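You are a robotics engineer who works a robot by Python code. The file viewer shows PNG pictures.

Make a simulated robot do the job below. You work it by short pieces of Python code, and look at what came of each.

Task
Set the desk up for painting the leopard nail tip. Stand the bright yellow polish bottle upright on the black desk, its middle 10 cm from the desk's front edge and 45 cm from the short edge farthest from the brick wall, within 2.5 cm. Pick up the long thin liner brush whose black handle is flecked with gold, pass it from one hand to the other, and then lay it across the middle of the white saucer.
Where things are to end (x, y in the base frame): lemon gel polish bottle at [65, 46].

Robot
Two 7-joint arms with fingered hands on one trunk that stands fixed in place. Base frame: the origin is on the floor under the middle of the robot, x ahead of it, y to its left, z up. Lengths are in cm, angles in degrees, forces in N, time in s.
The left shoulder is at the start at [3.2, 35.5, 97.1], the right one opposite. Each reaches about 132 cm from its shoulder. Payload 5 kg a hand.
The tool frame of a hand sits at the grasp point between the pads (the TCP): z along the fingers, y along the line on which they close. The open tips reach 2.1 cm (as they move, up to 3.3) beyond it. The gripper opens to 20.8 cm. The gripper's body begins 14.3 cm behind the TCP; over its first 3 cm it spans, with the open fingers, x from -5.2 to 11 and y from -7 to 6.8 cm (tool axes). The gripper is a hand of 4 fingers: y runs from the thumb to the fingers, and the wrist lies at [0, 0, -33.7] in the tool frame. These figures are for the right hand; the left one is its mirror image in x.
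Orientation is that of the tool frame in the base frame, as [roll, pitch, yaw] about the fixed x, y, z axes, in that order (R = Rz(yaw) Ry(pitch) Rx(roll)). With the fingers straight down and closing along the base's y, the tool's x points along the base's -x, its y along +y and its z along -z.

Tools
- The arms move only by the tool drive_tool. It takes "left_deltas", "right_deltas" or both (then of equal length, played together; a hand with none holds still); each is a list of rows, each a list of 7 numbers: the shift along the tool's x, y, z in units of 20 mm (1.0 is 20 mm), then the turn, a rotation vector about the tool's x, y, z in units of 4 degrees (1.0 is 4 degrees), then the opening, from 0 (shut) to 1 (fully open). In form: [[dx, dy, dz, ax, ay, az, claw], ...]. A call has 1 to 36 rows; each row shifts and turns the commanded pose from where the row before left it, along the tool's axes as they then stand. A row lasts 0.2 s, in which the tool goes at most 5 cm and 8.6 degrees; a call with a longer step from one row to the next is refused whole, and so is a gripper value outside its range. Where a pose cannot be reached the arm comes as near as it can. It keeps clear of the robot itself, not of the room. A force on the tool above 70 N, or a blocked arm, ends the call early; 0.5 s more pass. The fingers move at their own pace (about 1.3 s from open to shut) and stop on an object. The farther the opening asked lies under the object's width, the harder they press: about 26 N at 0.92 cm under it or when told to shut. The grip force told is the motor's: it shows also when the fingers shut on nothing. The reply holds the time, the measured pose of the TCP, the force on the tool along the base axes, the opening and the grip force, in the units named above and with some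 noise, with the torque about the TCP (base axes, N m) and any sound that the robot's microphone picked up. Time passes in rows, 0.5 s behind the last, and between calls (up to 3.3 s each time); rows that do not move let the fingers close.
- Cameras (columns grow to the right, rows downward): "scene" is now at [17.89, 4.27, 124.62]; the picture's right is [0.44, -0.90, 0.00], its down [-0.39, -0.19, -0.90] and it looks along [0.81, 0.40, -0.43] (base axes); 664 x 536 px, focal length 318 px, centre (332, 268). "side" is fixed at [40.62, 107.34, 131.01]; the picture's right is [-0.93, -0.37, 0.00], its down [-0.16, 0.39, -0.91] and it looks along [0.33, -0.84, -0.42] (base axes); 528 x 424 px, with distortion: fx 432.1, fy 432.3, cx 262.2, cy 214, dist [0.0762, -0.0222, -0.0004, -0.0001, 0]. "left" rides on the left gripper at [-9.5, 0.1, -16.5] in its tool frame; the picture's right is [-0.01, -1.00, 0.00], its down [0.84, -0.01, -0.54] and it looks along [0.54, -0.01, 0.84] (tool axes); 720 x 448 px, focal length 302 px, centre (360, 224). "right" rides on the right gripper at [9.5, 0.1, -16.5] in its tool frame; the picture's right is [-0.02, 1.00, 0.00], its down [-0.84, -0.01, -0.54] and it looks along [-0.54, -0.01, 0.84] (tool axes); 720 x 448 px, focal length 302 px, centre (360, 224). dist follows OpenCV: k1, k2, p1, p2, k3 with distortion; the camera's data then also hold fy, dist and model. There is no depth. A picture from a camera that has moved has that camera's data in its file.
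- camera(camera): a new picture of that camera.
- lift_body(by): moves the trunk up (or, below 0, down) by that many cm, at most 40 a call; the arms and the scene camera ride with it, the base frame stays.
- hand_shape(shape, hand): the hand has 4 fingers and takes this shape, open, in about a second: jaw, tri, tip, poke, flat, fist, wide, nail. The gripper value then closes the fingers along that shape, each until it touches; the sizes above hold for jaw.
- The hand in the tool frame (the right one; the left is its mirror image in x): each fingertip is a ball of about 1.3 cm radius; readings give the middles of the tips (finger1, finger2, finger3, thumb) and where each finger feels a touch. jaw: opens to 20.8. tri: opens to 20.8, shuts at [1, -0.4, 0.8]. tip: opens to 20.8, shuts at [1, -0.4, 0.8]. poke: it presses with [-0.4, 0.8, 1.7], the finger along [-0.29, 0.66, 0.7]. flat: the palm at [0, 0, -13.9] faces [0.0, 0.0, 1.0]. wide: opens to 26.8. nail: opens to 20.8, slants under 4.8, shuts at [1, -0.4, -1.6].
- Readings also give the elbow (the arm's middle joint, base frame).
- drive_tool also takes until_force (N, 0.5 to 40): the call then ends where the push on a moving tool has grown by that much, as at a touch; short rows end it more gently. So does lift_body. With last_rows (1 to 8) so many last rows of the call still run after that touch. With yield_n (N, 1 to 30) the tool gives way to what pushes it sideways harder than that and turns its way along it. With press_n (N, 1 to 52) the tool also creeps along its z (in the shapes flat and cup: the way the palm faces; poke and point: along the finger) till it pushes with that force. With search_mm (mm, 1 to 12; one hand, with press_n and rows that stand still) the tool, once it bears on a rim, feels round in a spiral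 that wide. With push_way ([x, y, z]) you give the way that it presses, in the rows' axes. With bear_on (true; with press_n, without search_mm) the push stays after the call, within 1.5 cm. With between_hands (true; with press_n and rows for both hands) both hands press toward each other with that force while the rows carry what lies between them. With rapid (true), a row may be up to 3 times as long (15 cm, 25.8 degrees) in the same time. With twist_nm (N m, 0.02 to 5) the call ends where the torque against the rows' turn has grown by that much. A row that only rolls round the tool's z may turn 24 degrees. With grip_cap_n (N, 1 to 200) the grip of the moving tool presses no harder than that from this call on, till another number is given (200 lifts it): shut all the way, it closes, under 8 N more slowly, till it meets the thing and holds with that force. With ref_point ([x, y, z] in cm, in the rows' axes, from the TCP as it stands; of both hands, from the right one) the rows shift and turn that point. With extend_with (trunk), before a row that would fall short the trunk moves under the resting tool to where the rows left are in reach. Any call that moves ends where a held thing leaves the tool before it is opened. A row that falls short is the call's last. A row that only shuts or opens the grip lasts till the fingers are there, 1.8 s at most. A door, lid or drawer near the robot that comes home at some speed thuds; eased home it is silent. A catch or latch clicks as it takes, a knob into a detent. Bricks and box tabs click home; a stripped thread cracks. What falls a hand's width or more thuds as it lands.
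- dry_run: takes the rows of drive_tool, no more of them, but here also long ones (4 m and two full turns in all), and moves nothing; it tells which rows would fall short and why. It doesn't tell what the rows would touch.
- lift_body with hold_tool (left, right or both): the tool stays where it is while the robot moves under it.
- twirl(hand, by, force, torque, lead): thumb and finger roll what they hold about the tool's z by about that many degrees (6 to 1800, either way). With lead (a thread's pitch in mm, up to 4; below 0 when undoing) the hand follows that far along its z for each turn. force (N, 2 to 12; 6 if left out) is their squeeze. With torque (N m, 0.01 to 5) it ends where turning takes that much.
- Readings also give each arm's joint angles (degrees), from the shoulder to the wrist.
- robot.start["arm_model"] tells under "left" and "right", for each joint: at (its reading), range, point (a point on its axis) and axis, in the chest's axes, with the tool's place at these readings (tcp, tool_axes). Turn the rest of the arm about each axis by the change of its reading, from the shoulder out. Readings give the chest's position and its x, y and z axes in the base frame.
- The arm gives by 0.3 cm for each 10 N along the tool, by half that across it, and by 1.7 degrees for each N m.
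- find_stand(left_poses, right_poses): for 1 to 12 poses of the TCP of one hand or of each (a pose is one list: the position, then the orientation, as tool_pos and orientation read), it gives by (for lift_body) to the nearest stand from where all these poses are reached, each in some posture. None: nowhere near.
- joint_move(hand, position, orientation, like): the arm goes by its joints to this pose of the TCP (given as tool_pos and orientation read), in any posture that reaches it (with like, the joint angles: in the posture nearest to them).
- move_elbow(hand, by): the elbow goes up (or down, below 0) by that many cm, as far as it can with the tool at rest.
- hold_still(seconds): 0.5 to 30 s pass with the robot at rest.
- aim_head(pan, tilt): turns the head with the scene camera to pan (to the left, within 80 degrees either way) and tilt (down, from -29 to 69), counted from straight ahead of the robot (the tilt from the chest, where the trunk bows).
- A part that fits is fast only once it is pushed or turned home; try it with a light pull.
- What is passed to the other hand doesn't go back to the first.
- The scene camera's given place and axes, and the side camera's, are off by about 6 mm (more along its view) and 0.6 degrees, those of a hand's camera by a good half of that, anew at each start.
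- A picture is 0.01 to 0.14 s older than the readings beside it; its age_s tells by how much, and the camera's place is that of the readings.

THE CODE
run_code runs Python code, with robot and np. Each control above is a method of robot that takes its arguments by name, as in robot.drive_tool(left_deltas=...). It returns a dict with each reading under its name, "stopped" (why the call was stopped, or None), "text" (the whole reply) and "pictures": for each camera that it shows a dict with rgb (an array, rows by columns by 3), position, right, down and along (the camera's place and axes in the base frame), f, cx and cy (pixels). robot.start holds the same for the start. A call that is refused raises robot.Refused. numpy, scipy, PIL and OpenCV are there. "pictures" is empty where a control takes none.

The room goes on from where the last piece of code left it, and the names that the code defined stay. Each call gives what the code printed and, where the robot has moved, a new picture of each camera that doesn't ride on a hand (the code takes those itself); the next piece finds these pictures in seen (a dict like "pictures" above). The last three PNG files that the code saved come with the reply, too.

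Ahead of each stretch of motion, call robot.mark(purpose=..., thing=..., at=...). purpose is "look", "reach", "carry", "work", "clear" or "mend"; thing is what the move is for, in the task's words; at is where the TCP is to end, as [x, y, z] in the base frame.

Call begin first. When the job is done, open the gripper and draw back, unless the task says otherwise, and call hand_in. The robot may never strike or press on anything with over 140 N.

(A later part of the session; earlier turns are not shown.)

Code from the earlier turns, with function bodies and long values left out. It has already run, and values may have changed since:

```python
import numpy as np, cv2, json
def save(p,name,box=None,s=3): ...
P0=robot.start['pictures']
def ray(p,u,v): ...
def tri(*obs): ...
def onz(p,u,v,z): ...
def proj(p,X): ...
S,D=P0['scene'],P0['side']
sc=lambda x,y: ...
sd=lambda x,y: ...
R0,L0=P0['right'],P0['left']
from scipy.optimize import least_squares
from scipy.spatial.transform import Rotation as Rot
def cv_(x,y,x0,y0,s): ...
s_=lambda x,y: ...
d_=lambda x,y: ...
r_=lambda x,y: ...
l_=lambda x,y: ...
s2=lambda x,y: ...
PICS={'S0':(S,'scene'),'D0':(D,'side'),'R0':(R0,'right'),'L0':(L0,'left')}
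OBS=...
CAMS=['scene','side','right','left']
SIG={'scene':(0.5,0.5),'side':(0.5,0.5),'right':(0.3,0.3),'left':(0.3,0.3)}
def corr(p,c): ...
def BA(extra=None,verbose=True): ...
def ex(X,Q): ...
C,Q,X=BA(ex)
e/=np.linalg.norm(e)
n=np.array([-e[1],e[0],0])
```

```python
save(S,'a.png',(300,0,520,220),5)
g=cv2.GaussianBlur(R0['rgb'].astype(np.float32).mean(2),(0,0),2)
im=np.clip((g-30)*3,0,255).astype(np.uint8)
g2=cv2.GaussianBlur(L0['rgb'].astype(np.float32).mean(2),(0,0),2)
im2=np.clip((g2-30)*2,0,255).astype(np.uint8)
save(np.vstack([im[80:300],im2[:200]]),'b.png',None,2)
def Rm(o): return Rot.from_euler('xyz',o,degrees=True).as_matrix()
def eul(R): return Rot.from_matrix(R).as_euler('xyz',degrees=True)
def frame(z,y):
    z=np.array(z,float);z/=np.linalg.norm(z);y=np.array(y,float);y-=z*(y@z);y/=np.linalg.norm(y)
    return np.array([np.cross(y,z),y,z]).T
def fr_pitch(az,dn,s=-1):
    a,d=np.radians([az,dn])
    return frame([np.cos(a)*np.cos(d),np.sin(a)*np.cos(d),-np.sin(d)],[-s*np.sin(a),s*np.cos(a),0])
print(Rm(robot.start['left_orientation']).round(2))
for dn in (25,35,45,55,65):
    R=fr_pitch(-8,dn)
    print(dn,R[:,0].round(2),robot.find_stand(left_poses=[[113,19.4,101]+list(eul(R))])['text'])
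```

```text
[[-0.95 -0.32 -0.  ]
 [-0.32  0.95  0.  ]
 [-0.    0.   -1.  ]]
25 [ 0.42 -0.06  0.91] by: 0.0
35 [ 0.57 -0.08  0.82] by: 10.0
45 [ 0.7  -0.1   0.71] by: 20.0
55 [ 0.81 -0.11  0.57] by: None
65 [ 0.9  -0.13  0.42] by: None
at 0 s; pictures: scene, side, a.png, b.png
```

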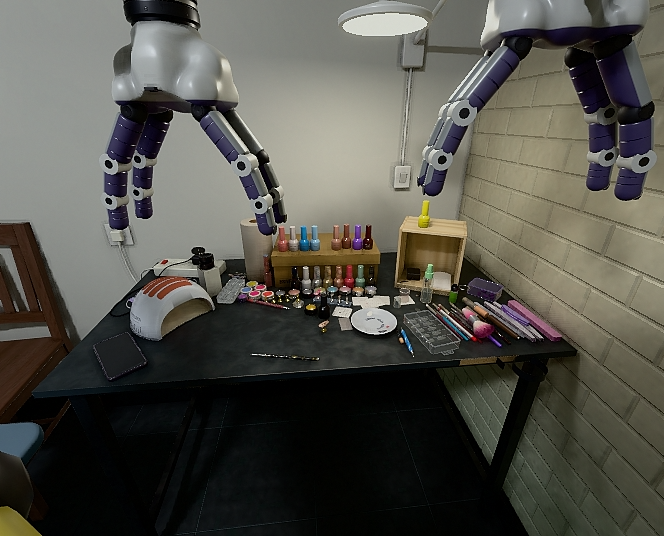

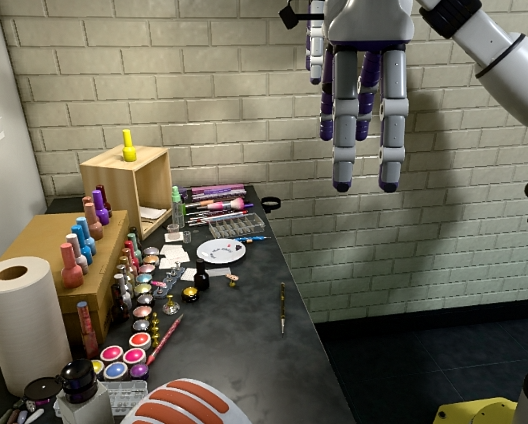

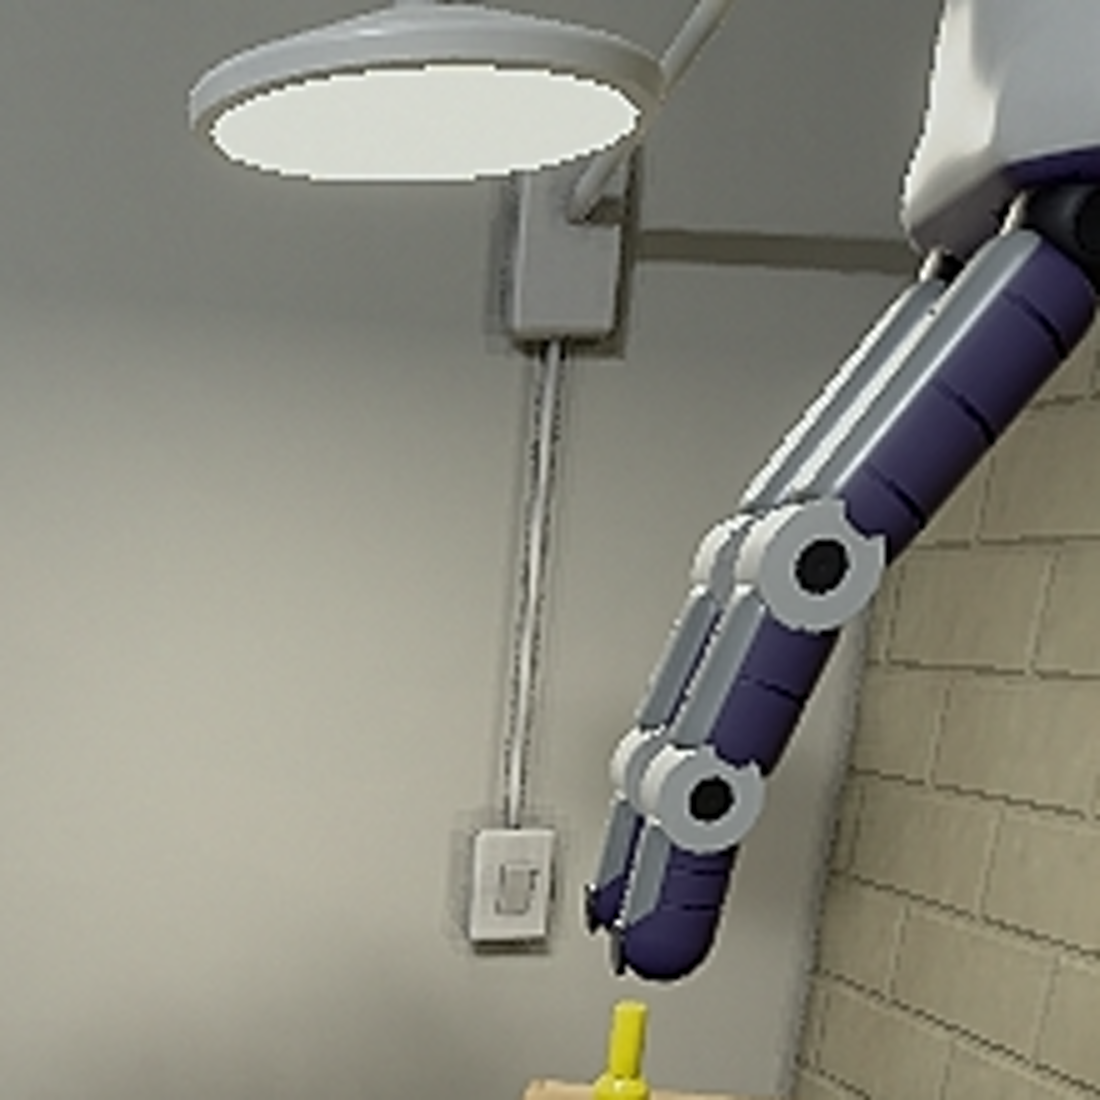

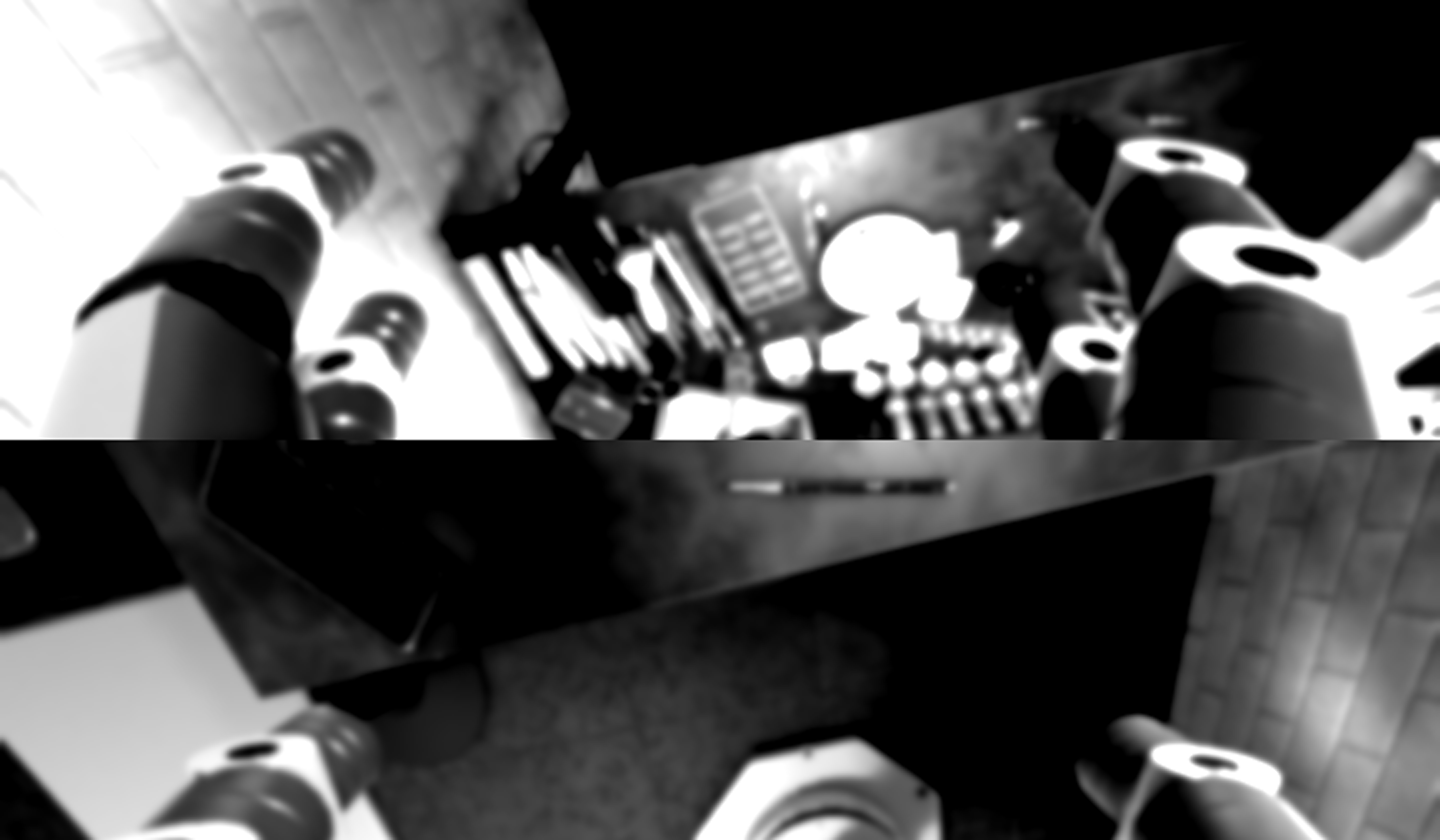

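```python
AM=robot.start['arm_model']
def fk(hand,q,chest,axes):
    m=AM[hand];T=np.eye(4);pts=[]
    for i in range(7):
        a=np.array(m['axis'][i]);a=a/np.linalg.norm(a);p=np.array(m['point'][i])
        pts.append(T[:3,:3]@p+T[:3,3])
        R=Rot.from_rotvec(a*np.radians(q[i]-m['at'][i])).as_matrix()
        Ti=np.eye(4);Ti[:3,:3]=R;Ti[:3,3]=p-R@p
        T=T@Ti
    tcp=T[:3,:3]@m['tcp']+T[:3,3];Rt=T[:3,:3]@np.array(m['tool_axes']).T
    A=np.array(axes).T
    return A@tcp+chest,A@Rt,[A@p+chest for p in pts]
st=robot.start
print(fk('left',st['left_joint angles'],st['chest position'],st['chest axes']))
for dn in (15,25,30,35,45,55):
    R=fr_pitch(-8,dn,1)
    print(dn,R[:,0].round(2),robot.find_stand(left_poses=[[113,19.4,101]+list(eul(R))])['text'],
      [robot.find_stand(left_poses=[[65.3,46,81]+list(eul(fr_pitch(az,dn,1)))])['text'] for az in (-40,-20,0,20)])
bd=X['brush_ferr']-X['brush_end'];bd[2]=0;bd/=np.linalg.norm(bd);print(bd)
for sg in (1,-1):
    R=frame([0,0,-1],sg*np.array([bd[1],-bd[0],0]))
    print(R[:,0].round(2),'right',robot.find_stand(right_poses=[[65.7,34.8,77]+list(eul(R))])['text'],'left',robot.find_stand(left_poses=[[65.7,34.8,77]+list(eul(R))])['text'],
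      'saucer R',robot.find_stand(right_poses=[[85.3,24.5,78]+list(eul(R))])['text'],'L',robot.find_stand(left_poses=[[85.3,24.5,78]+list(eul(R))])['text'])
```

```text
(array([ 51.73573025,  43.3274942 , 111.48831875]), array([[-9.45985960e-01, -3.24059910e-01, -9.53191949e-04],
       [-3.24097377e-01,  9.46027204e-01,  2.11824449e-04],
       [ 8.46487386e-04,  4.91807097e-04, -9.99919388e-01]]), [array([ 3.2376, 26.85  , 97.0438]), array([ 3.2376, 35.52  , 97.0438]), array([  4.5804023 ,  45.05582988, 108.91576711]), array([ 10.97411253,  65.75737912, 137.49583291]), array([ 24.63135442,  59.94711235, 141.99965068]), array([ 51.76319614,  43.33035059, 145.20629688]), array([ 51.76252305,  43.33151774, 139.69990766])])
15 [-0.26  0.04 -0.97] by: 0.0 ['by: 0.0', 'by: 0.0', 'by: 20.0', 'by: 20.0']
25 [-0.42  0.06 -0.91] by: 0.0 ['by: 0.0', 'by: 0.0', 'by: 20.0', 'by: 20.0']
30 [-0.5   0.07 -0.87] by: 10.0 ['by: 0.0', 'by: 0.0', 'by: 20.0', 'by: 20.0']
35 [-0.57  0.08 -0.82] by: 10.0 ['by: 0.0', 'by: 0.0', 'by: 10.0', 'by: 10.0']
45 [-0.7   0.1  -0.71] by: 20.0 ['by: 0.0', 'by: 0.0', 'by: 0.0', 'by: 0.0']
55 [-0.81  0.11 -0.57] by: None ['by: 0.0', 'by: 0.0', 'by: 0.0', 'by: 0.0']
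[-0.33184396  0.94333429  0.        ]
[-0.33  0.94  0.  ] right by: None left by: 0.0 saucer R by: None L by: 0.0
[ 0.33 -0.94  0.  ] right by: None left by: 0.0 saucer R by: None L by: 0.0
at 0 s; pictures: scene, side
```

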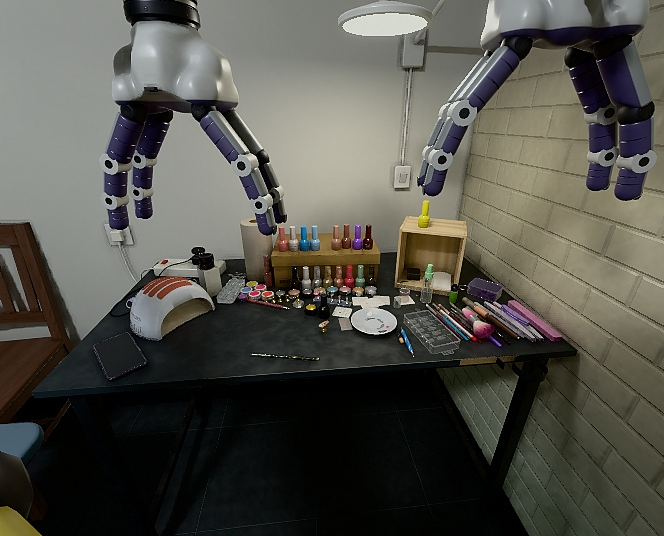

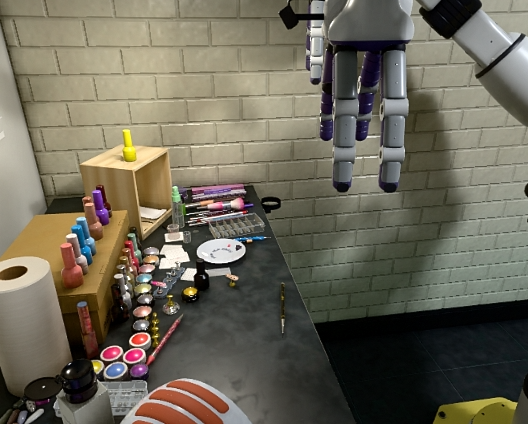

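```python
robot.mark(purpose='reach',thing='bright yellow polish bottle',at=[113.1,19.4,101.3])
r=robot.hand_shape(shape='tip',hand='left')
print(r['text'])
pl=robot.camera(camera='left')['pictures']['left'];save(pl,'a.png',None,2)
ps=robot.camera(camera='scene')['pictures']['scene'];save(ps,'b.png',(60,0,330,260),4)
pd=robot.camera(camera='side')['pictures']['side'];save(pd,'c.png',(260,0,460,220),4)
```

```text
time_s: 0.9
left_tool_pos: [51.7, 43.36, 111.75]
left_orientation: [180.0, 0.0, -161.1]
left_wrist_force: [-0.2, -0.2, 0.3]
left_moment: [-0.01, 0.0, 0.03]
left_opening: 20.78
left_grasp_force: 0.0
left_shape: tip
left_fingertips: [[-2.81, 11.67, 0.84], [2.89, 11.76, 0.82], [2.91, -11.8, 0.78], [-2.83, -11.72, 0.75]]
left_joint angles: [-3.7, 141.4, 32.4, 99.9, -35.9, 95.8, -39.6]
left_elbow: [10.92, 65.78, 137.41]
right_tool_pos: [67.45, -0.06, 117.6]
right_orientation: [-180.0, -0.1, -161.1]
right_wrist_force: [-1.2, -0.7, 0.8]
right_moment: [-0.04, -0.04, -0.01]
right_opening: 20.8
right_grasp_force: 0.0
right_shape: jaw
right_fingertips: [[2.87, 11.53, 0.84], [-3.06, 11.62, 0.92], [-2.88, -11.57, 0.87], [2.87, -11.71, 0.84]]
right_joint angles: [132.1, 2.1, -88.3, 52.2, 121.5, -115.2, -51.0]
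right_elbow: [42.86, -33.69, 129.4]
trunk travel left (down, up): [-35.0, 27.1]
chest position: [1.24, -0.01, 97.14]
chest axes: [[0.9988, 0.0, -0.0482], [0.0, 1.0, 0.0], [0.0482, 0.0, 0.9988]]
head pan, tilt: [26.0, 25.5]
at 1 s; pictures: scene, side, a.png, b.png, c.png
```

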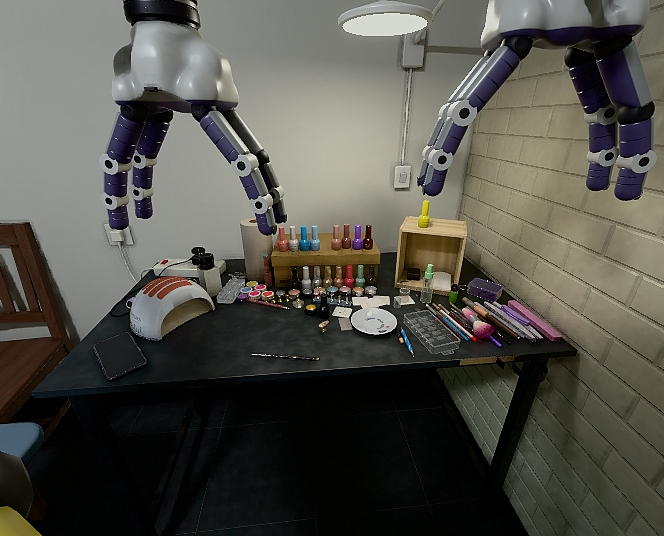

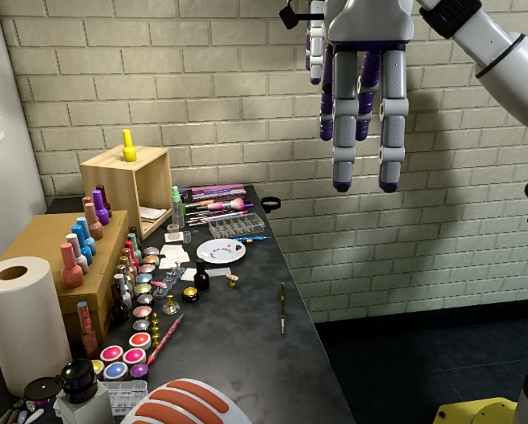

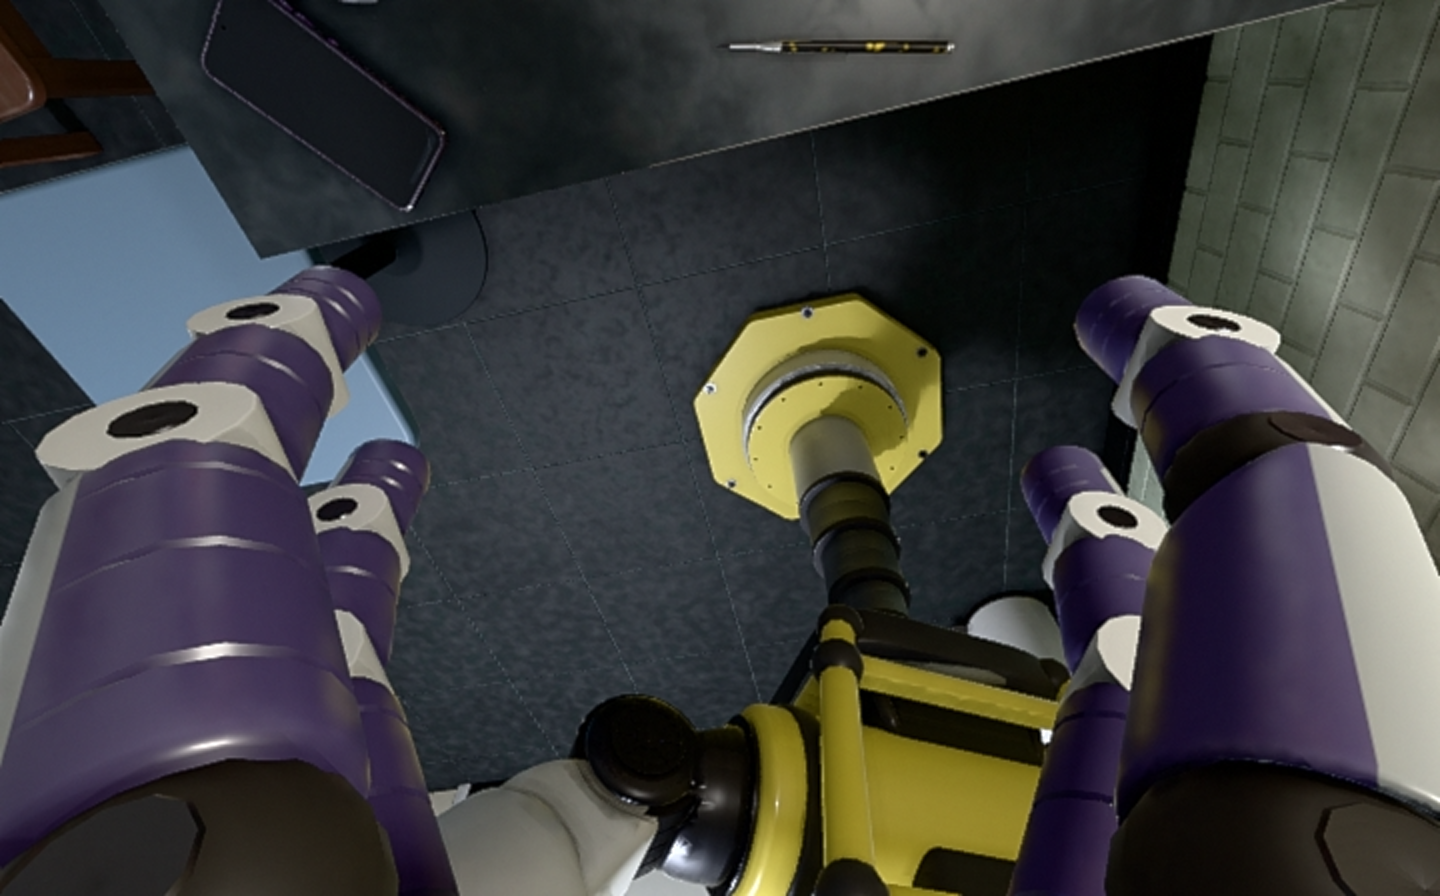

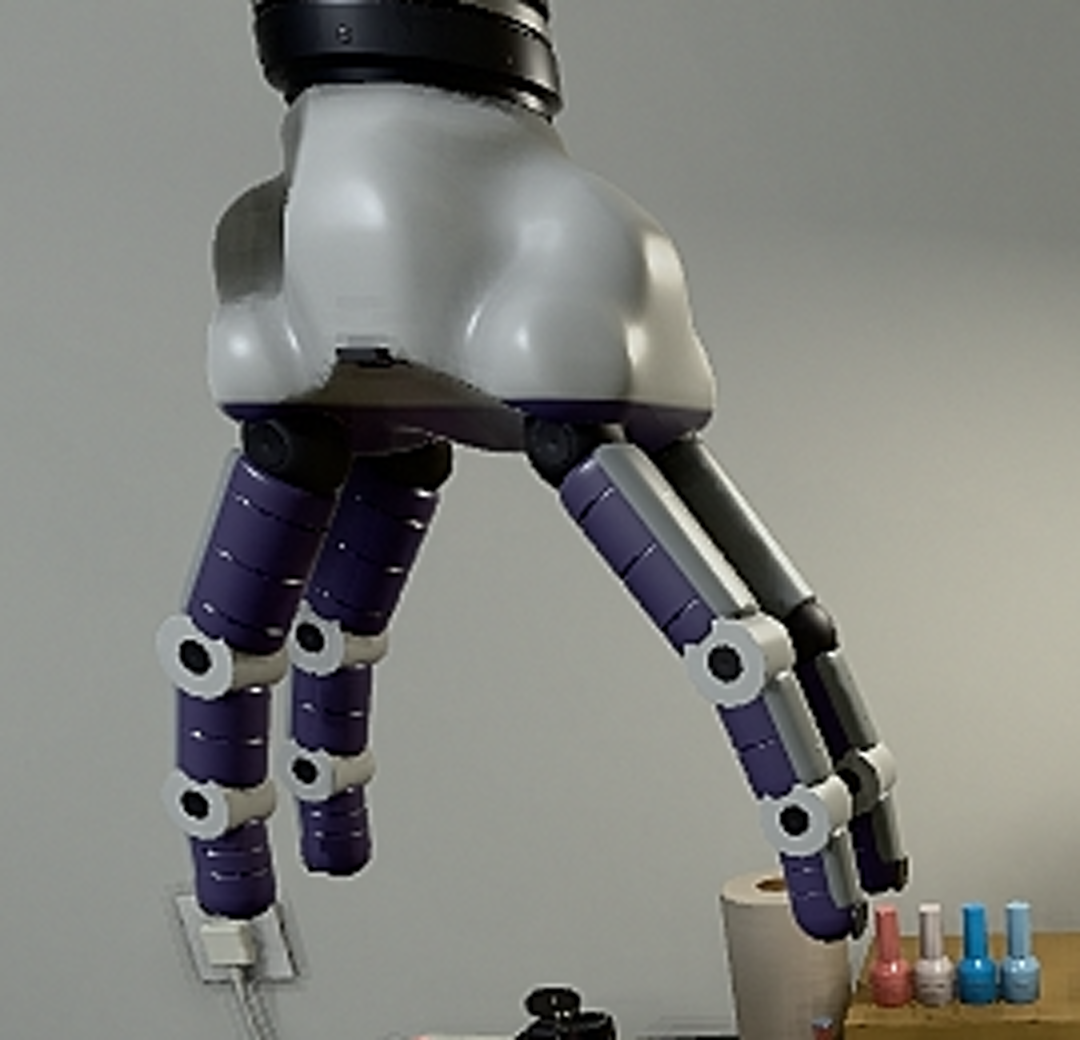

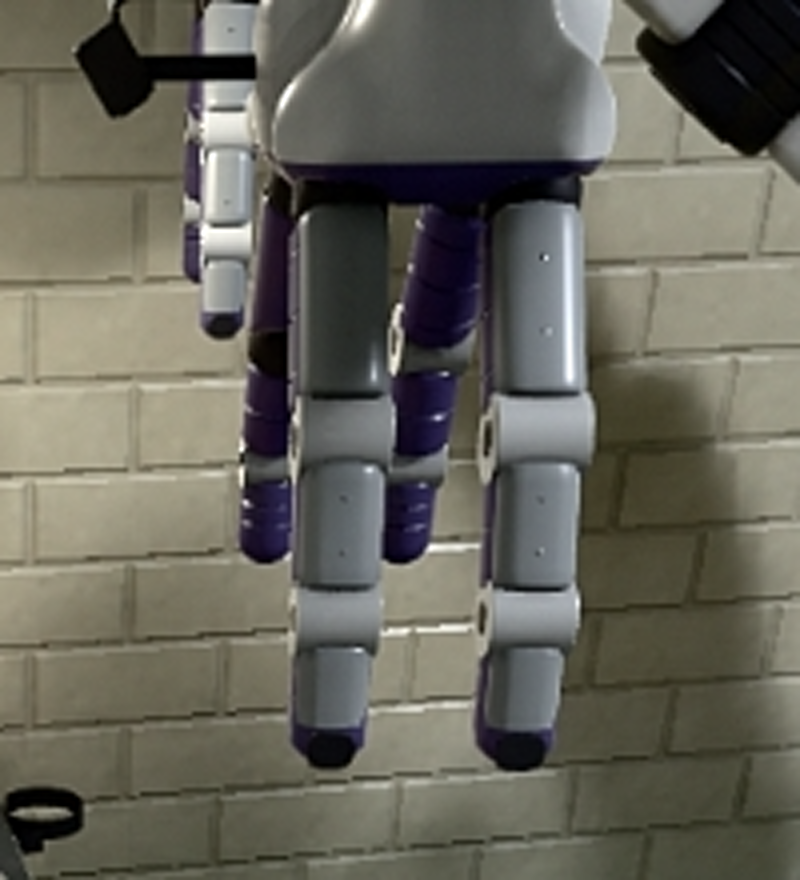

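```python
from scipy.spatial.transform import Slerp, RotationSpline
from scipy.interpolate import CubicSpline, PchipInterpolator
LAST=r
def pose(h,r=None):
    r=r or LAST
    return np.array(r[h+'_tool_pos'],float),Rm(r[h+'_orientation'])
def rows_from(poses,grips):
    out=[]
    for (p0,R0_),(p1,R1_),g in zip(poses[:-1],poses[1:],grips):
        d=R0_.T@(p1-p0)/2.0
        a=np.degrees(Rot.from_matrix(R0_.T@R1_).as_rotvec())/4.0
        out.append([float(v) for v in np.r_[d,a,np.clip(g,0,1)]])
    return out
def path(wps,n=None,vmax=4.2,wmax=7.5,ease=True):
    P=np.array([w[0] for w in wps],float);Rs=Rot.from_matrix(np.array([w[1] for w in wps]))
    seg=[max(np.linalg.norm(P[i+1]-P[i])/vmax,np.degrees((Rs[i].inv()*Rs[i+1]).magnitude())/wmax,1e-3) for i in range(len(P)-1)]
    t=np.r_[0,np.cumsum(seg)]
    if len(P)==2:
        fp=lambda s:P[0]+np.outer(s/t[1],P[1]-P[0]);fr=Slerp(t,Rs)
    else:
        fp=PchipInterpolator(t,P);fr=RotationSpline(t,Rs)
    m=n or max(1,int(np.ceil(t[-1])))
    while True:
        u=(np.arange(m)+.5)/m
        v=np.minimum(1,np.minimum(u,1-u)*m/2.5+.1) if ease else np.ones(m)
        s=np.r_[0,np.cumsum(v)]/v.sum()*t[-1];s[-1]=t[-1];s=np.clip(s,0,t[-1])
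        pp=fp(s);rr=fr(s)
        if n or (np.linalg.norm(np.diff(pp,axis=0),axis=1).max()<=vmax*1.1 and np.degrees((rr[:-1].inv()*rr[1:]).magnitude()).max()<=wmax*1.1): break
        m+=1
    return [(pp[i],rr[i].as_matrix()) for i in range(m+1)]
def show(r,hs=('left','right')):
    print('t',r.get('time_s'),'stopped:',r['stopped'])
    for l in r['text'].split('\n'):
        if any(l.startswith(h) for h in hs) or not (l.startswith('left') or l.startswith('right') or l.startswith('time_s') or l.startswith('head') or l.startswith('chest axes') or l.startswith('trunk')): print(l)
Rg=fr_pitch(-8,25,1)
BOT=np.array([113.15,19.43,95.37])
Pg=BOT+[0,0,5.8]-Rg@np.array([-1,0,0.8])
Ppre=Pg-10*Rg[:,2]+[0,0,0.5]
print(Pg,Ppre)
ps_=path([pose('left'),(Ppre,Rg)])
rows=rows_from(ps_,np.linspace(1,0.28,len(ps_)-1))
print(len(rows))
d=robot.dry_run(left_deltas=rows+rows_from(path([(Ppre,Rg),(Pg,Rg)]),[.28]*9));print(d['text'],d.keys())
```

```text
[112.0135045   19.58972403 100.60178682] [103.03862788  20.85106068 105.32796944]
15
left hand would fall short: row 17, 18, 19 (row 17: joint 1, 2 at its end (1 is at the shoulder); short by 2.1 cm and 0.0 degrees; another posture of the arm reaches the last pose; with extend_with the robot looks for a place from which the rows are in reach)
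left fingertips at the last pose, as now bent (base frame): [[115.6, 30.9, 102.7], [113.2, 31.2, 97.4], [109.9, 8.0, 97.4], [112.3, 7.7, 102.7]] dict_keys(['stopped', 'text', 'left hand would fall short', 'left fingertips at the last pose, as now bent (base frame)', 'pictures'])
at 1 s; pictures: scene, side
```

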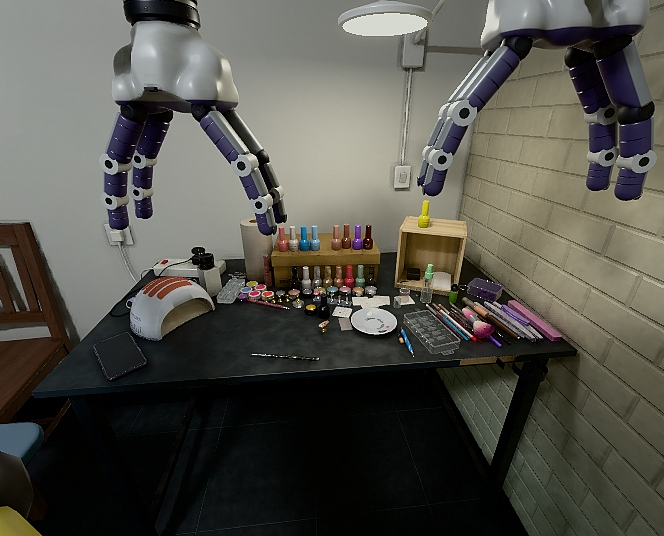

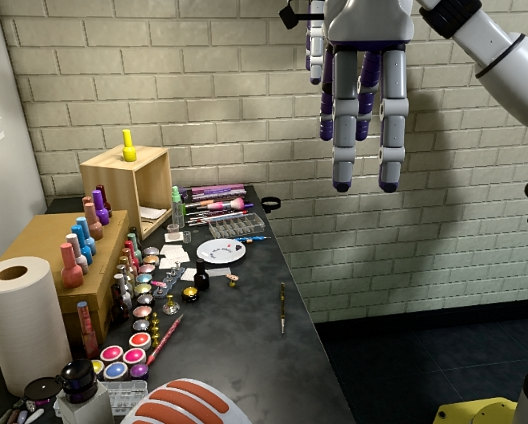

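```python
def ik(hand,p,R,q0,chest=None,axes=None,marg=3,wq=0.002):
    chest=np.array(LAST['chest position']) if chest is None else chest
    axes=LAST['chest axes'] if axes is None else axes
    rg=np.array(AM[hand]['range']);lo,hi=rg[:,0]+marg,rg[:,1]-marg
    q0=np.clip(np.array(q0,float),lo+.01,hi-.01)
    def f(q):
        a,b,_=fk(hand,q,chest,axes)
        return np.r_[a-p,np.degrees(Rot.from_matrix(b@R.T).as_rotvec())*.5,wq*(q-q0)]
    s=least_squares(f,q0,bounds=(lo,hi))
    return s.x,np.linalg.norm(s.fun[:6])
for dn in (20,25,30):
  for az in (-15,-25,-35,-45):
    Rg=fr_pitch(az,dn,1)
    Pg=BOT+[0,0,5.8]-Rg@np.array([-2,0,0.8])
    Ppre=Pg-10*Rg[:,2]
    rows=rows_from(path([pose('left'),(Ppre,Rg),(Pg+Rg[:,2]*1.0,Rg)]),[.3]*40)
    d=robot.dry_run(left_deltas=rows)
    q,e_=ik('left',Pg,Rg,LAST['left_joint angles'],marg=0)
    print(dn,az,d['text'].split('\n')[0][:150],q.round(0),round(e_,2))
```

```text
20 -15 left hand would fall short: row 16, 17 (row 16: joint 1, 2 at its end (1 is at the shoulder); short by 1.2 cm and 0.0 degrees; another posture of the  [ -66.  147.   72.   82. -130.   34.  -25.] 0.94
20 -25 left hand would fall short: row 18 (row 18: joint 1, 2 at its end (1 is at the shoulder); short by 0.5 cm and 0.0 degrees; another posture of the arm  [ -63.  147.   66.   77. -110.   20.  -45.] 0.0
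20 -35 every row is in reach [ -63.  147.   64.   71.  -58.   15. -100.] 0.0
20 -45 left hand would fall short: row 18, 19 (row 18: joint 1, 2 at its end (1 is at the shoulder); short by 0.7 cm and 0.0 degrees; another posture of the  [ -66.  147.   66.   63.  -23.   25. -139.] 0.49
25 -15 left hand would fall short: row 17, 18 (row 17: joint 1, 2 at its end (1 is at the shoulder); short by 2.7 cm and 0.0 degrees; another posture of the  [ -66.  147.   75.   80. -120.   36.  -36.] 1.65
25 -25 left hand would fall short: row 17, 18 (row 17: joint 1, 2 at its end (1 is at the shoulder); short by 0.4 cm and 0.0 degrees; another posture of the  [-66. 147.  74.  75. -99.  29. -59.] 0.21
25 -35 left hand would fall short: row 18 (row 18: joint 1, 2 at its end (1 is at the shoulder); short by 1.4 cm and 0.0 degrees; another posture of the arm  [-66. 147.  72.  68. -66.  26. -95.] 0.07
25 -45 left hand would fall short: row 18, 19 (row 18: joint 1, 2 at its end (1 is at the shoulder); short by 2.0 cm and 0.0 degrees; another posture of the  [ -66.  147.   69.   63.  -37.   29. -128.] 1.26
30 -15 left hand would fall short: row 16, 17, 18 (row 16: joint 1, 2 at its end (1 is at the shoulder); short by 1.8 cm and 0.0 degrees; another posture of  [ -66.  147.   77.   79. -112.   40.  -44.] 2.6
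30 -25 left hand would fall short: row 17, 18 (row 17: joint 1, 2 at its end (1 is at the shoulder); short by 2.2 cm and 0.0 degrees; another posture of the  [-66. 147.  76.  74. -94.  34. -65.] 1.35
30 -35 left hand would fall short: row 18, 19 (row 18: joint 1, 2 at its end (1 is at the shoulder); short by 2.0 cm and 0.0 degrees; another posture of the  [-66. 147.  74.  68. -69.  32. -93.] 1.23
30 -45 left hand would fall short: row 18, 19, 20 (row 18: joint 1, 2 at its end (1 is at the shoulder); short by 1.4 cm and 0.0 degrees; another posture of  [ -66.  147.   72.   63.  -46.   34. -120.] 2.27
at 1 s; pictures: scene, side
```

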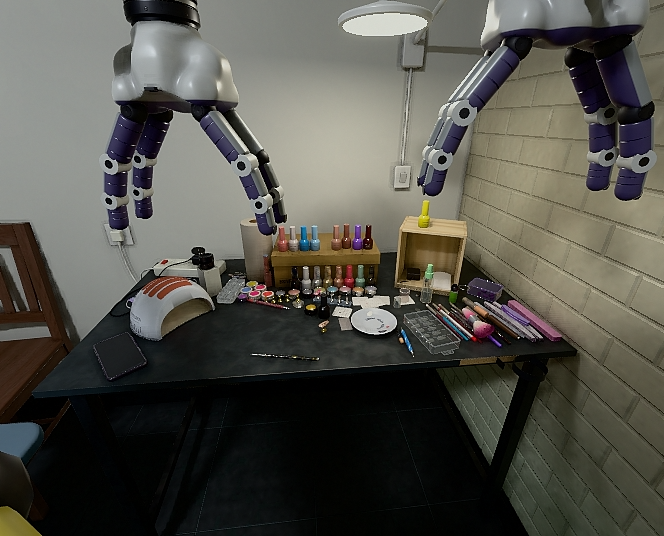

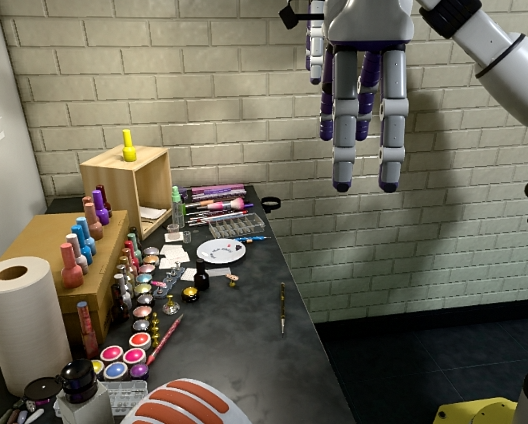

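```python
np.set_printoptions(suppress=True,linewidth=170,precision=2)
rng=np.random.default_rng(0)
def sols(hand,p,R,n=40,marg=5):
    out=[];rg=np.array(AM[hand]['range'])
    for i in range(n):
        q,e_=ik(hand,p,R,rng.uniform(rg[:,0],rg[:,1]),marg=marg,wq=0.0003)
        if e_<0.15: out.append(q)
    return out
ch,ax=np.array(LAST['chest position']),LAST['chest axes']
Rg=fr_pitch(-12,25,1)
Pg=BOT+[0,0,5.8]-Rg@np.array([-2,0,0.8])
for q in sorted(sols('left',Pg,Rg,30),key=lambda q:q[2]): print(q.round(0),fk('left',q,ch,ax)[2][3].round(0))
print()
Pm=Pg-22*Rg[:,2]
print(Pm)
qs=sols('left',Pm,Rg,40)
for q in sorted(qs,key=lambda q:q[2]):
    q0=np.array(LAST['left_joint angles'])
    T=np.array([fk('left',q0+(q-q0)*s,ch,ax)[0] for s in np.linspace(0,1,21)])
    u=(T[-1]-T[0])/np.linalg.norm(T[-1]-T[0]);dev=np.linalg.norm(np.cross(T-T[0],u),axis=1).max()
    print(q.round(0),fk('left',q,ch,ax)[2][3].round(0),round(dev),T[:,2].min().round(),T[:,2].max().round())
```

```text
[ 127.   24. -128.   78.   65.  -29.  159.] [ 44.  53. 122.]
[ 122.   27. -118.   78. -117.   34.  -26.] [ 45.  56. 118.]
[ 121.   27. -118.   78.   62.  -35.  154.] [ 45.  56. 118.]
[ 110.   30.  -98.   78. -124.   44.  -35.] [ 47.  58. 110.]
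[ 104.   31.  -89.   78. -127.   49.  -39.] [ 48.  58. 106.]
[ 103.   31.  -87.   78. -128.   50.  -40.] [ 48.  58. 105.]
[ 80.  22. -47.  78.  35. -66. 120.] [51. 52. 89.]
[  80.   21.  -45.   78. -146.   67.  -61.] [51. 51. 88.]
[  77.   18.  -39.   78. -150.   69.  -65.] [51. 49. 86.]
[  77.   18.  -39.   78. -150.   69.  -66.] [51. 49. 86.]
[  71.   10.  -25.   78. -159.   74.  -76.] [51. 42. 82.]
[  71.   10.  -25.   78. -159.   74.  -76.] [51. 42. 82.]
[ 69.   5. -17.  78.  16. -76.  99.] [51. 39. 80.]
[ 68. -18.  13.  78.  -7. -78.  74.] [49. 21. 80.]

[ 92.11  23.9  108.99]
[ 154.   31. -142.  106. -114.   30.   -7.] [ 27.  60. 135.] 38 88.0 112.0
[ 138.   42. -118.  106. -116.   46.  -20.] [ 33.  67. 124.] 39 90.0 112.0
[ 129.   45. -106.  106.   61.  -53.  155.] [ 35.  69. 119.] 34 109.0 131.0
[ 129.   45. -106.  106. -119.   54.  -25.] [ 35.  69. 119.] 39 90.0 112.0
[ 127.   45. -104.  106. -119.   55.  -25.] [ 36.  69. 118.] 39 90.0 112.0
[ 127.   45. -103.  106.   61.  -55.  154.] [ 36.  69. 118.] 35 109.0 132.0
[ 124.   45. -100.  106.   60.  -57.  153.] [ 36.  69. 117.] 36 109.0 132.0
[ 122.   45.  -97.  106. -120.   58.  -28.] [ 37.  69. 116.] 39 90.0 112.0
[ 118.   46.  -91.  106. -122.   61.  -30.] [ 38.  69. 113.] 39 90.0 112.0
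[117.  46. -90. 106.  58. -61. 150.] [ 38.  69. 113.] 38 109.0 134.0
[ 95.  42. -61. 106.  50. -76. 139.] [ 43.  67. 100.] 43 109.0 137.0
[ 88.  38. -51. 106.  46. -81. 134.] [45. 64. 96.] 44 109.0 138.0
[  73.   23.  -27.  106. -147.   95.  -62.] [49. 54. 84.] 42 88.0 112.0
[ 71.  18. -22. 106.  28. -97. 113.] [50. 50. 82.] 50 109.0 141.0
[  67.    5.  -10.  106.   16. -103.   99.] [51. 39. 78.] 53 109.0 142.0
[  66.   -2.   -4.  106.    9. -105.   92.] [50. 33. 78.] 54 109.0 143.0
[  66.  -10.    2.  106.    1. -105.   83.] [50. 27. 78.] 56 108.0 144.0
[  67.  -18.    9.  106.   -7. -105.   74.] [49. 20. 79.] 57 107.0 145.0
[  67.  -18.    9.  106.   -7. -105.   74.] [49. 20. 79.] 57 107.0 145.0
[  67.  -18.    9.  106.   -7. -105.   74.] [49. 20. 79.] 57 107.0 145.0
[  67.  -18.    9.  106.   -7. -105.   74.] [49. 20. 79.] 57 107.0 145.0
[  67.  -18.    9.  106.   -7. -105.   74.] [49. 20. 79.] 57 107.0 145.0
[ -34.  142.   51.  106. -115.   40.  -15.] [ 30.  65. 129.] 10 107.0 111.0
[ -34.  142.   51.  106. -115.   40.  -15.] [ 30.  65. 129.] 10 107.0 111.0
[ -34.  142.   51.  106. -115.   40.  -15.] [ 30.  65. 129.] 10 107.0 111.0
[ -34.  142.   51.  106. -115.   40.  -15.] [ 30.  65. 129.] 10 107.0 111.0
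[-34. 142.  51. 106.  65. -40. 165.] [ 30.  65. 129.] 28 109.0 127.0
[-34. 142.  51. 106.  65. -40. 165.] [ 30.  65. 129.] 28 109.0 127.0
[-43. 138.  64. 106.  63. -48. 159.] [ 33.  67. 124.] 30 109.0 129.0
[-49. 136.  71. 106.  62. -52. 157.] [ 35.  68. 121.] 31 109.0 130.0
at 1 s; pictures: none, as the robot has not moved
```

```python
import io,contextlib
for dn in (20,25,30):
  for az in (-12,-20):
    Rg=fr_pitch(az,dn,1)
    Pg=BOT+[0,0,6]-Rg@np.array([2.9,0,0.2])
    Pp=np.array([65.3,46,75.3+6])-Rg@np.array([2.9,0,0.2])
    q,e_=ik('left',Pg,Rg,[110,30,-98,78,-124,44,-35])
    q2,e2=ik('left',Pp,Rg,[110,60,-98,130,-124,44,-35])
    print(dn,az,Pg,robot.find_stand(left_poses=[list(Pg)+list(eul(Rg))])['text'],q.round(),round(e_,2),'|',robot.find_stand(left_poses=[list(Pp)+list(eul(Rg))])['text'],q2.round(),round(e2,2))
```

```text
20 -12 [113.94  19.26 104.16] by: 0.0 [ 110.   29.  -97.   75. -127.   42.  -34.] 0.0 | by: 10.0 [  99.   95.  -97.  141. -143.   36.  -31.] 2.89
20 -20 [113.91  19.16 104.16] by: 0.0 [ 109.   31.  -96.   73. -116.   34.  -48.] 0.0 | by: 0.0 [ 104.   98. -102.  141. -138.   30.  -40.] 0.49
25 -12 [114.17  19.21 104.08] by: 10.0 [ 111.   27.  -97.   70. -118.   44.  -42.] 0.0 | by: 10.0 [ 104.   93.  -98.  141. -134.   43.  -36.] 2.06
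25 -20 [114.13  19.07 104.08] by: 10.0 [ 109.   29.  -93.   69. -108.   40.  -57.] 0.0 | by: 0.0 [ 106.   96. -101.  141. -128.   37.  -46.] 0.0
30 -12 [114.4   19.16 103.98] by: 10.0 [ 111.   24.  -95.   65. -110.   49.  -50.] 0.0 | by: 0.0 [ 108.   91.  -98.  141. -128.   50.  -37.] 0.98
30 -20 [114.35  18.99 103.98] by: 10.0 [ 109.   26.  -90.   64. -103.   46.  -65.] 0.0 | by: 0.0 [ 108.   94.  -99.  139. -120.   43.  -50.] 0.0
at 1 s; pictures: scene, side
```

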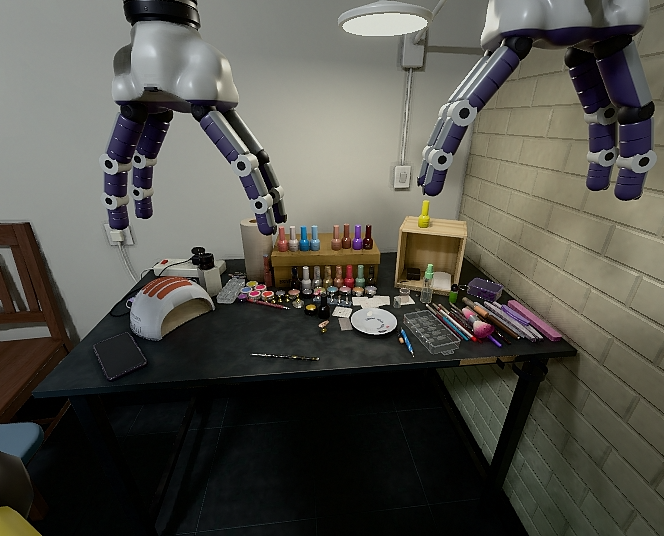

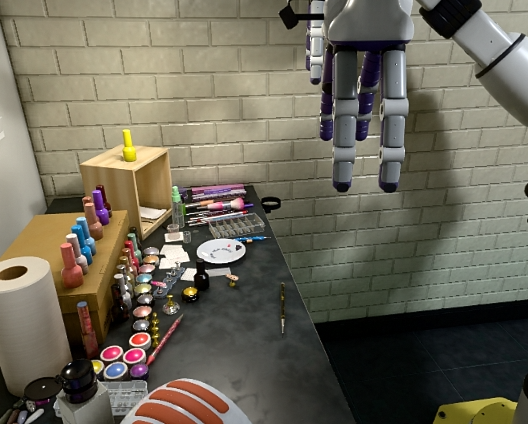

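```python
Rg=fr_pitch(-15,25,1)
Pg=BOT+[0,0,6]-Rg@np.array([2.9,0,0.2])
d=robot.dry_run(left_deltas=rows_from(path([pose('left'),(Pg,Rg)]),[.3]*40));print(d['text'])
Pm=Pg-24*Rg[:,2]+[0,0,-3]
q,e_=ik('left',Pm,Rg,[118,46,-91,106,-122,61,-30]);print(Pm,q,e_)
robot.mark(purpose='reach',thing='bright yellow polish bottle',at=[float(v) for v in Pg])
try:
    r=robot.joint_move(hand='left',position=[float(v) for v in Pm],orientation=[float(v) for v in eul(Rg)],like=[float(v) for v in q]);LAST=r
    show(r)
    pl=robot.camera(camera='left')['pictures']['left'];save(pl,'a.png',None,2)
except robot.Refused as e: print('refused',e)
```

```text
left hand would fall short: row 15, 16, 17 (row 15: joint 1, 2 at its end (1 is at the shoulder); short by 4.8 cm and 5.0 degrees; another posture of the arm reaches the last pose; with extend_with the robot looks for a place from which the rows are in reach)
left fingertips at the last pose, as now bent (base frame): [[119.1, 29.9, 106.2], [116.7, 30.5, 101.0], [110.7, 7.9, 101.0], [113.0, 7.3, 106.2]]
[ 93.15  24.79 111.23] [ 118.05   46.51  -90.1   103.12 -116.81   57.76  -36.77] 0.00019344646781089796
refused it found no way there; nothing moved
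at 1 s; pictures: scene, side
```

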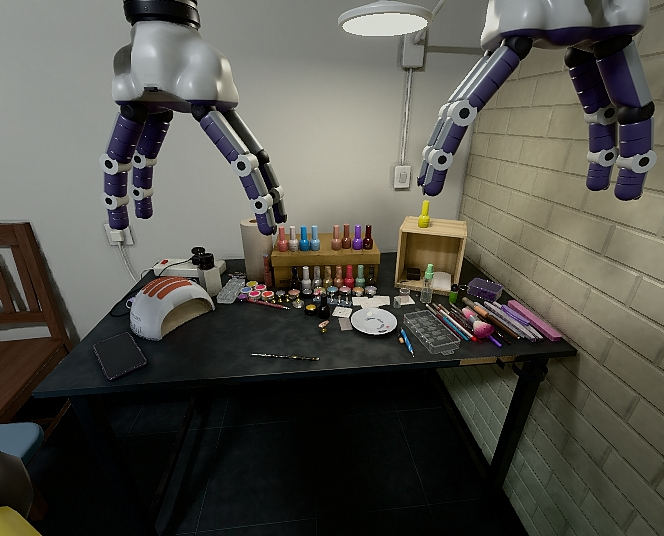

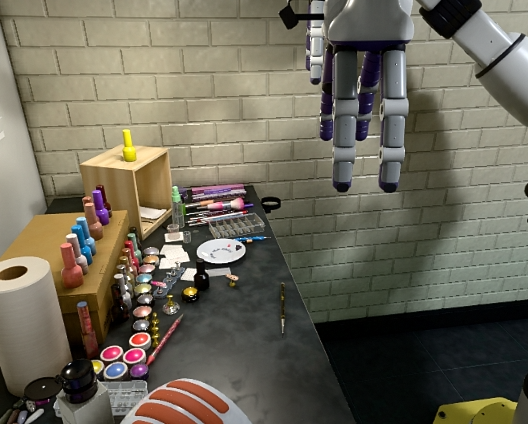

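```python
TG=np.array([65.4,46.1,75.3])
def longrows(wps,g=.2):
    return rows_from(wps,[g]*len(wps))
for dn in (15,20,25,30):
  for az in (22,30,38):
    Rg=fr_pitch(az,dn,1)
    off=np.array([2.9,0,0.2])
    Pg=BOT+[0,0,6]-Rg@off
    Rp=fr_pitch(62,dn,1)
    Pp=TG+[0,0,6]-Rp@off
    Rm_=fr_pitch(45,dn,1)
    w=[pose('right'),(Pg-12*Rg[:,2],Rg),(Pg+Rg[:,2],Rg),(Pg+[-1,0,3],Rg),(np.array([85,32,102.]),Rm_),(Pp+[3,-1,8],Rp),(Pp,Rp)]
    d=robot.dry_run(right_deltas=longrows(w))
    q,e_=ik('right',Pg,Rg,[110,-10,-90,40,120,-40,-50],marg=0)
    q2,e2=ik('right',Pp,Rp,[110,-10,-90,90,120,-40,-50],marg=0)
    print(dn,az,d['text'].split('\n')[0][:170],q.round(0),round(e_,2),q2.round(0),round(e2,2))
```

```text
15 22 every row is in reach [ 112.   -6. -108.   49.   54.  -31.  -23.] 0.0 [ 79.  -4. -81.  96.  22. -43. -34.] 0.0
15 30 every row is in reach [ 111.   -3. -106.   49.   64.  -24.  -37.] 0.0 [ 79.  -4. -81.  96.  22. -43. -34.] 0.0
15 38 every row is in reach [ 111.   -1. -108.   46.   93.  -16.  -66.] 0.0 [ 79.  -4. -81.  96.  22. -43. -34.] 0.0
20 22 every row is in reach [ 116.  -10. -118.   43.   78.  -29.  -35.] 0.0 [ 86.  -4. -86.  94.  31. -43. -32.] 0.0
20 30 every row is in reach [ 114.   -6. -114.   43.   89.  -24.  -53.] 0.0 [ 86.  -4. -86.  94.  31. -43. -32.] 0.0
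20 38 every row is in reach [ 109.   -4. -102.   40.  101.  -25.  -79.] 0.0 [ 86.  -4. -86.  94.  31. -43. -32.] 0.0
25 22 every row is in reach [ 115.  -13. -116.   34.   92.  -34.  -51.] 0.0 [ 94.  -5. -90.  92.  40. -42. -31.] 0.0
25 30 every row is in reach [ 113.   -9. -109.   34.   99.  -32.  -68.] 0.0 [ 94.  -5. -90.  92.  40. -42. -31.] 0.0
25 38 every row is in reach [109.  -8. -98.  30. 106. -33. -89.] 0.0 [ 94.  -5. -90.  92.  40. -42. -31.] 0.0
30 22 right hand would fall short: row 2, 3 (row 2: the arm would meet the robot's body; short by 2.2 cm and 0.0 degrees; another posture of the arm reaches the last pose; with [ 112.  -19. -109.   17.  101.  -42.  -69.] 0.0 [102.  -7. -94.  89.  51. -40. -32.] 0.0
30 30 right hand would fall short: row 2, 3 (row 2: the arm would meet the robot's body; short by 1.4 cm and 0.0 degrees; another posture of the arm reaches the last pose; with [ 110.  -16. -103.   18.  106.  -41.  -83.] 0.0 [102.  -7. -94.  89.  51. -40. -32.] 0.0
30 38 right hand would fall short: row 2, 3 (row 2: the arm is stretched; short by 1.8 cm and 0.0 degrees; another posture of the arm reaches the last pose; with extend_with th [ 108.  -18.  -94.    9.  114.  -44. -104.] 0.24 [102.  -7. -94.  89.  51. -40. -32.] 0.0
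at 1 s; pictures: scene, side
```

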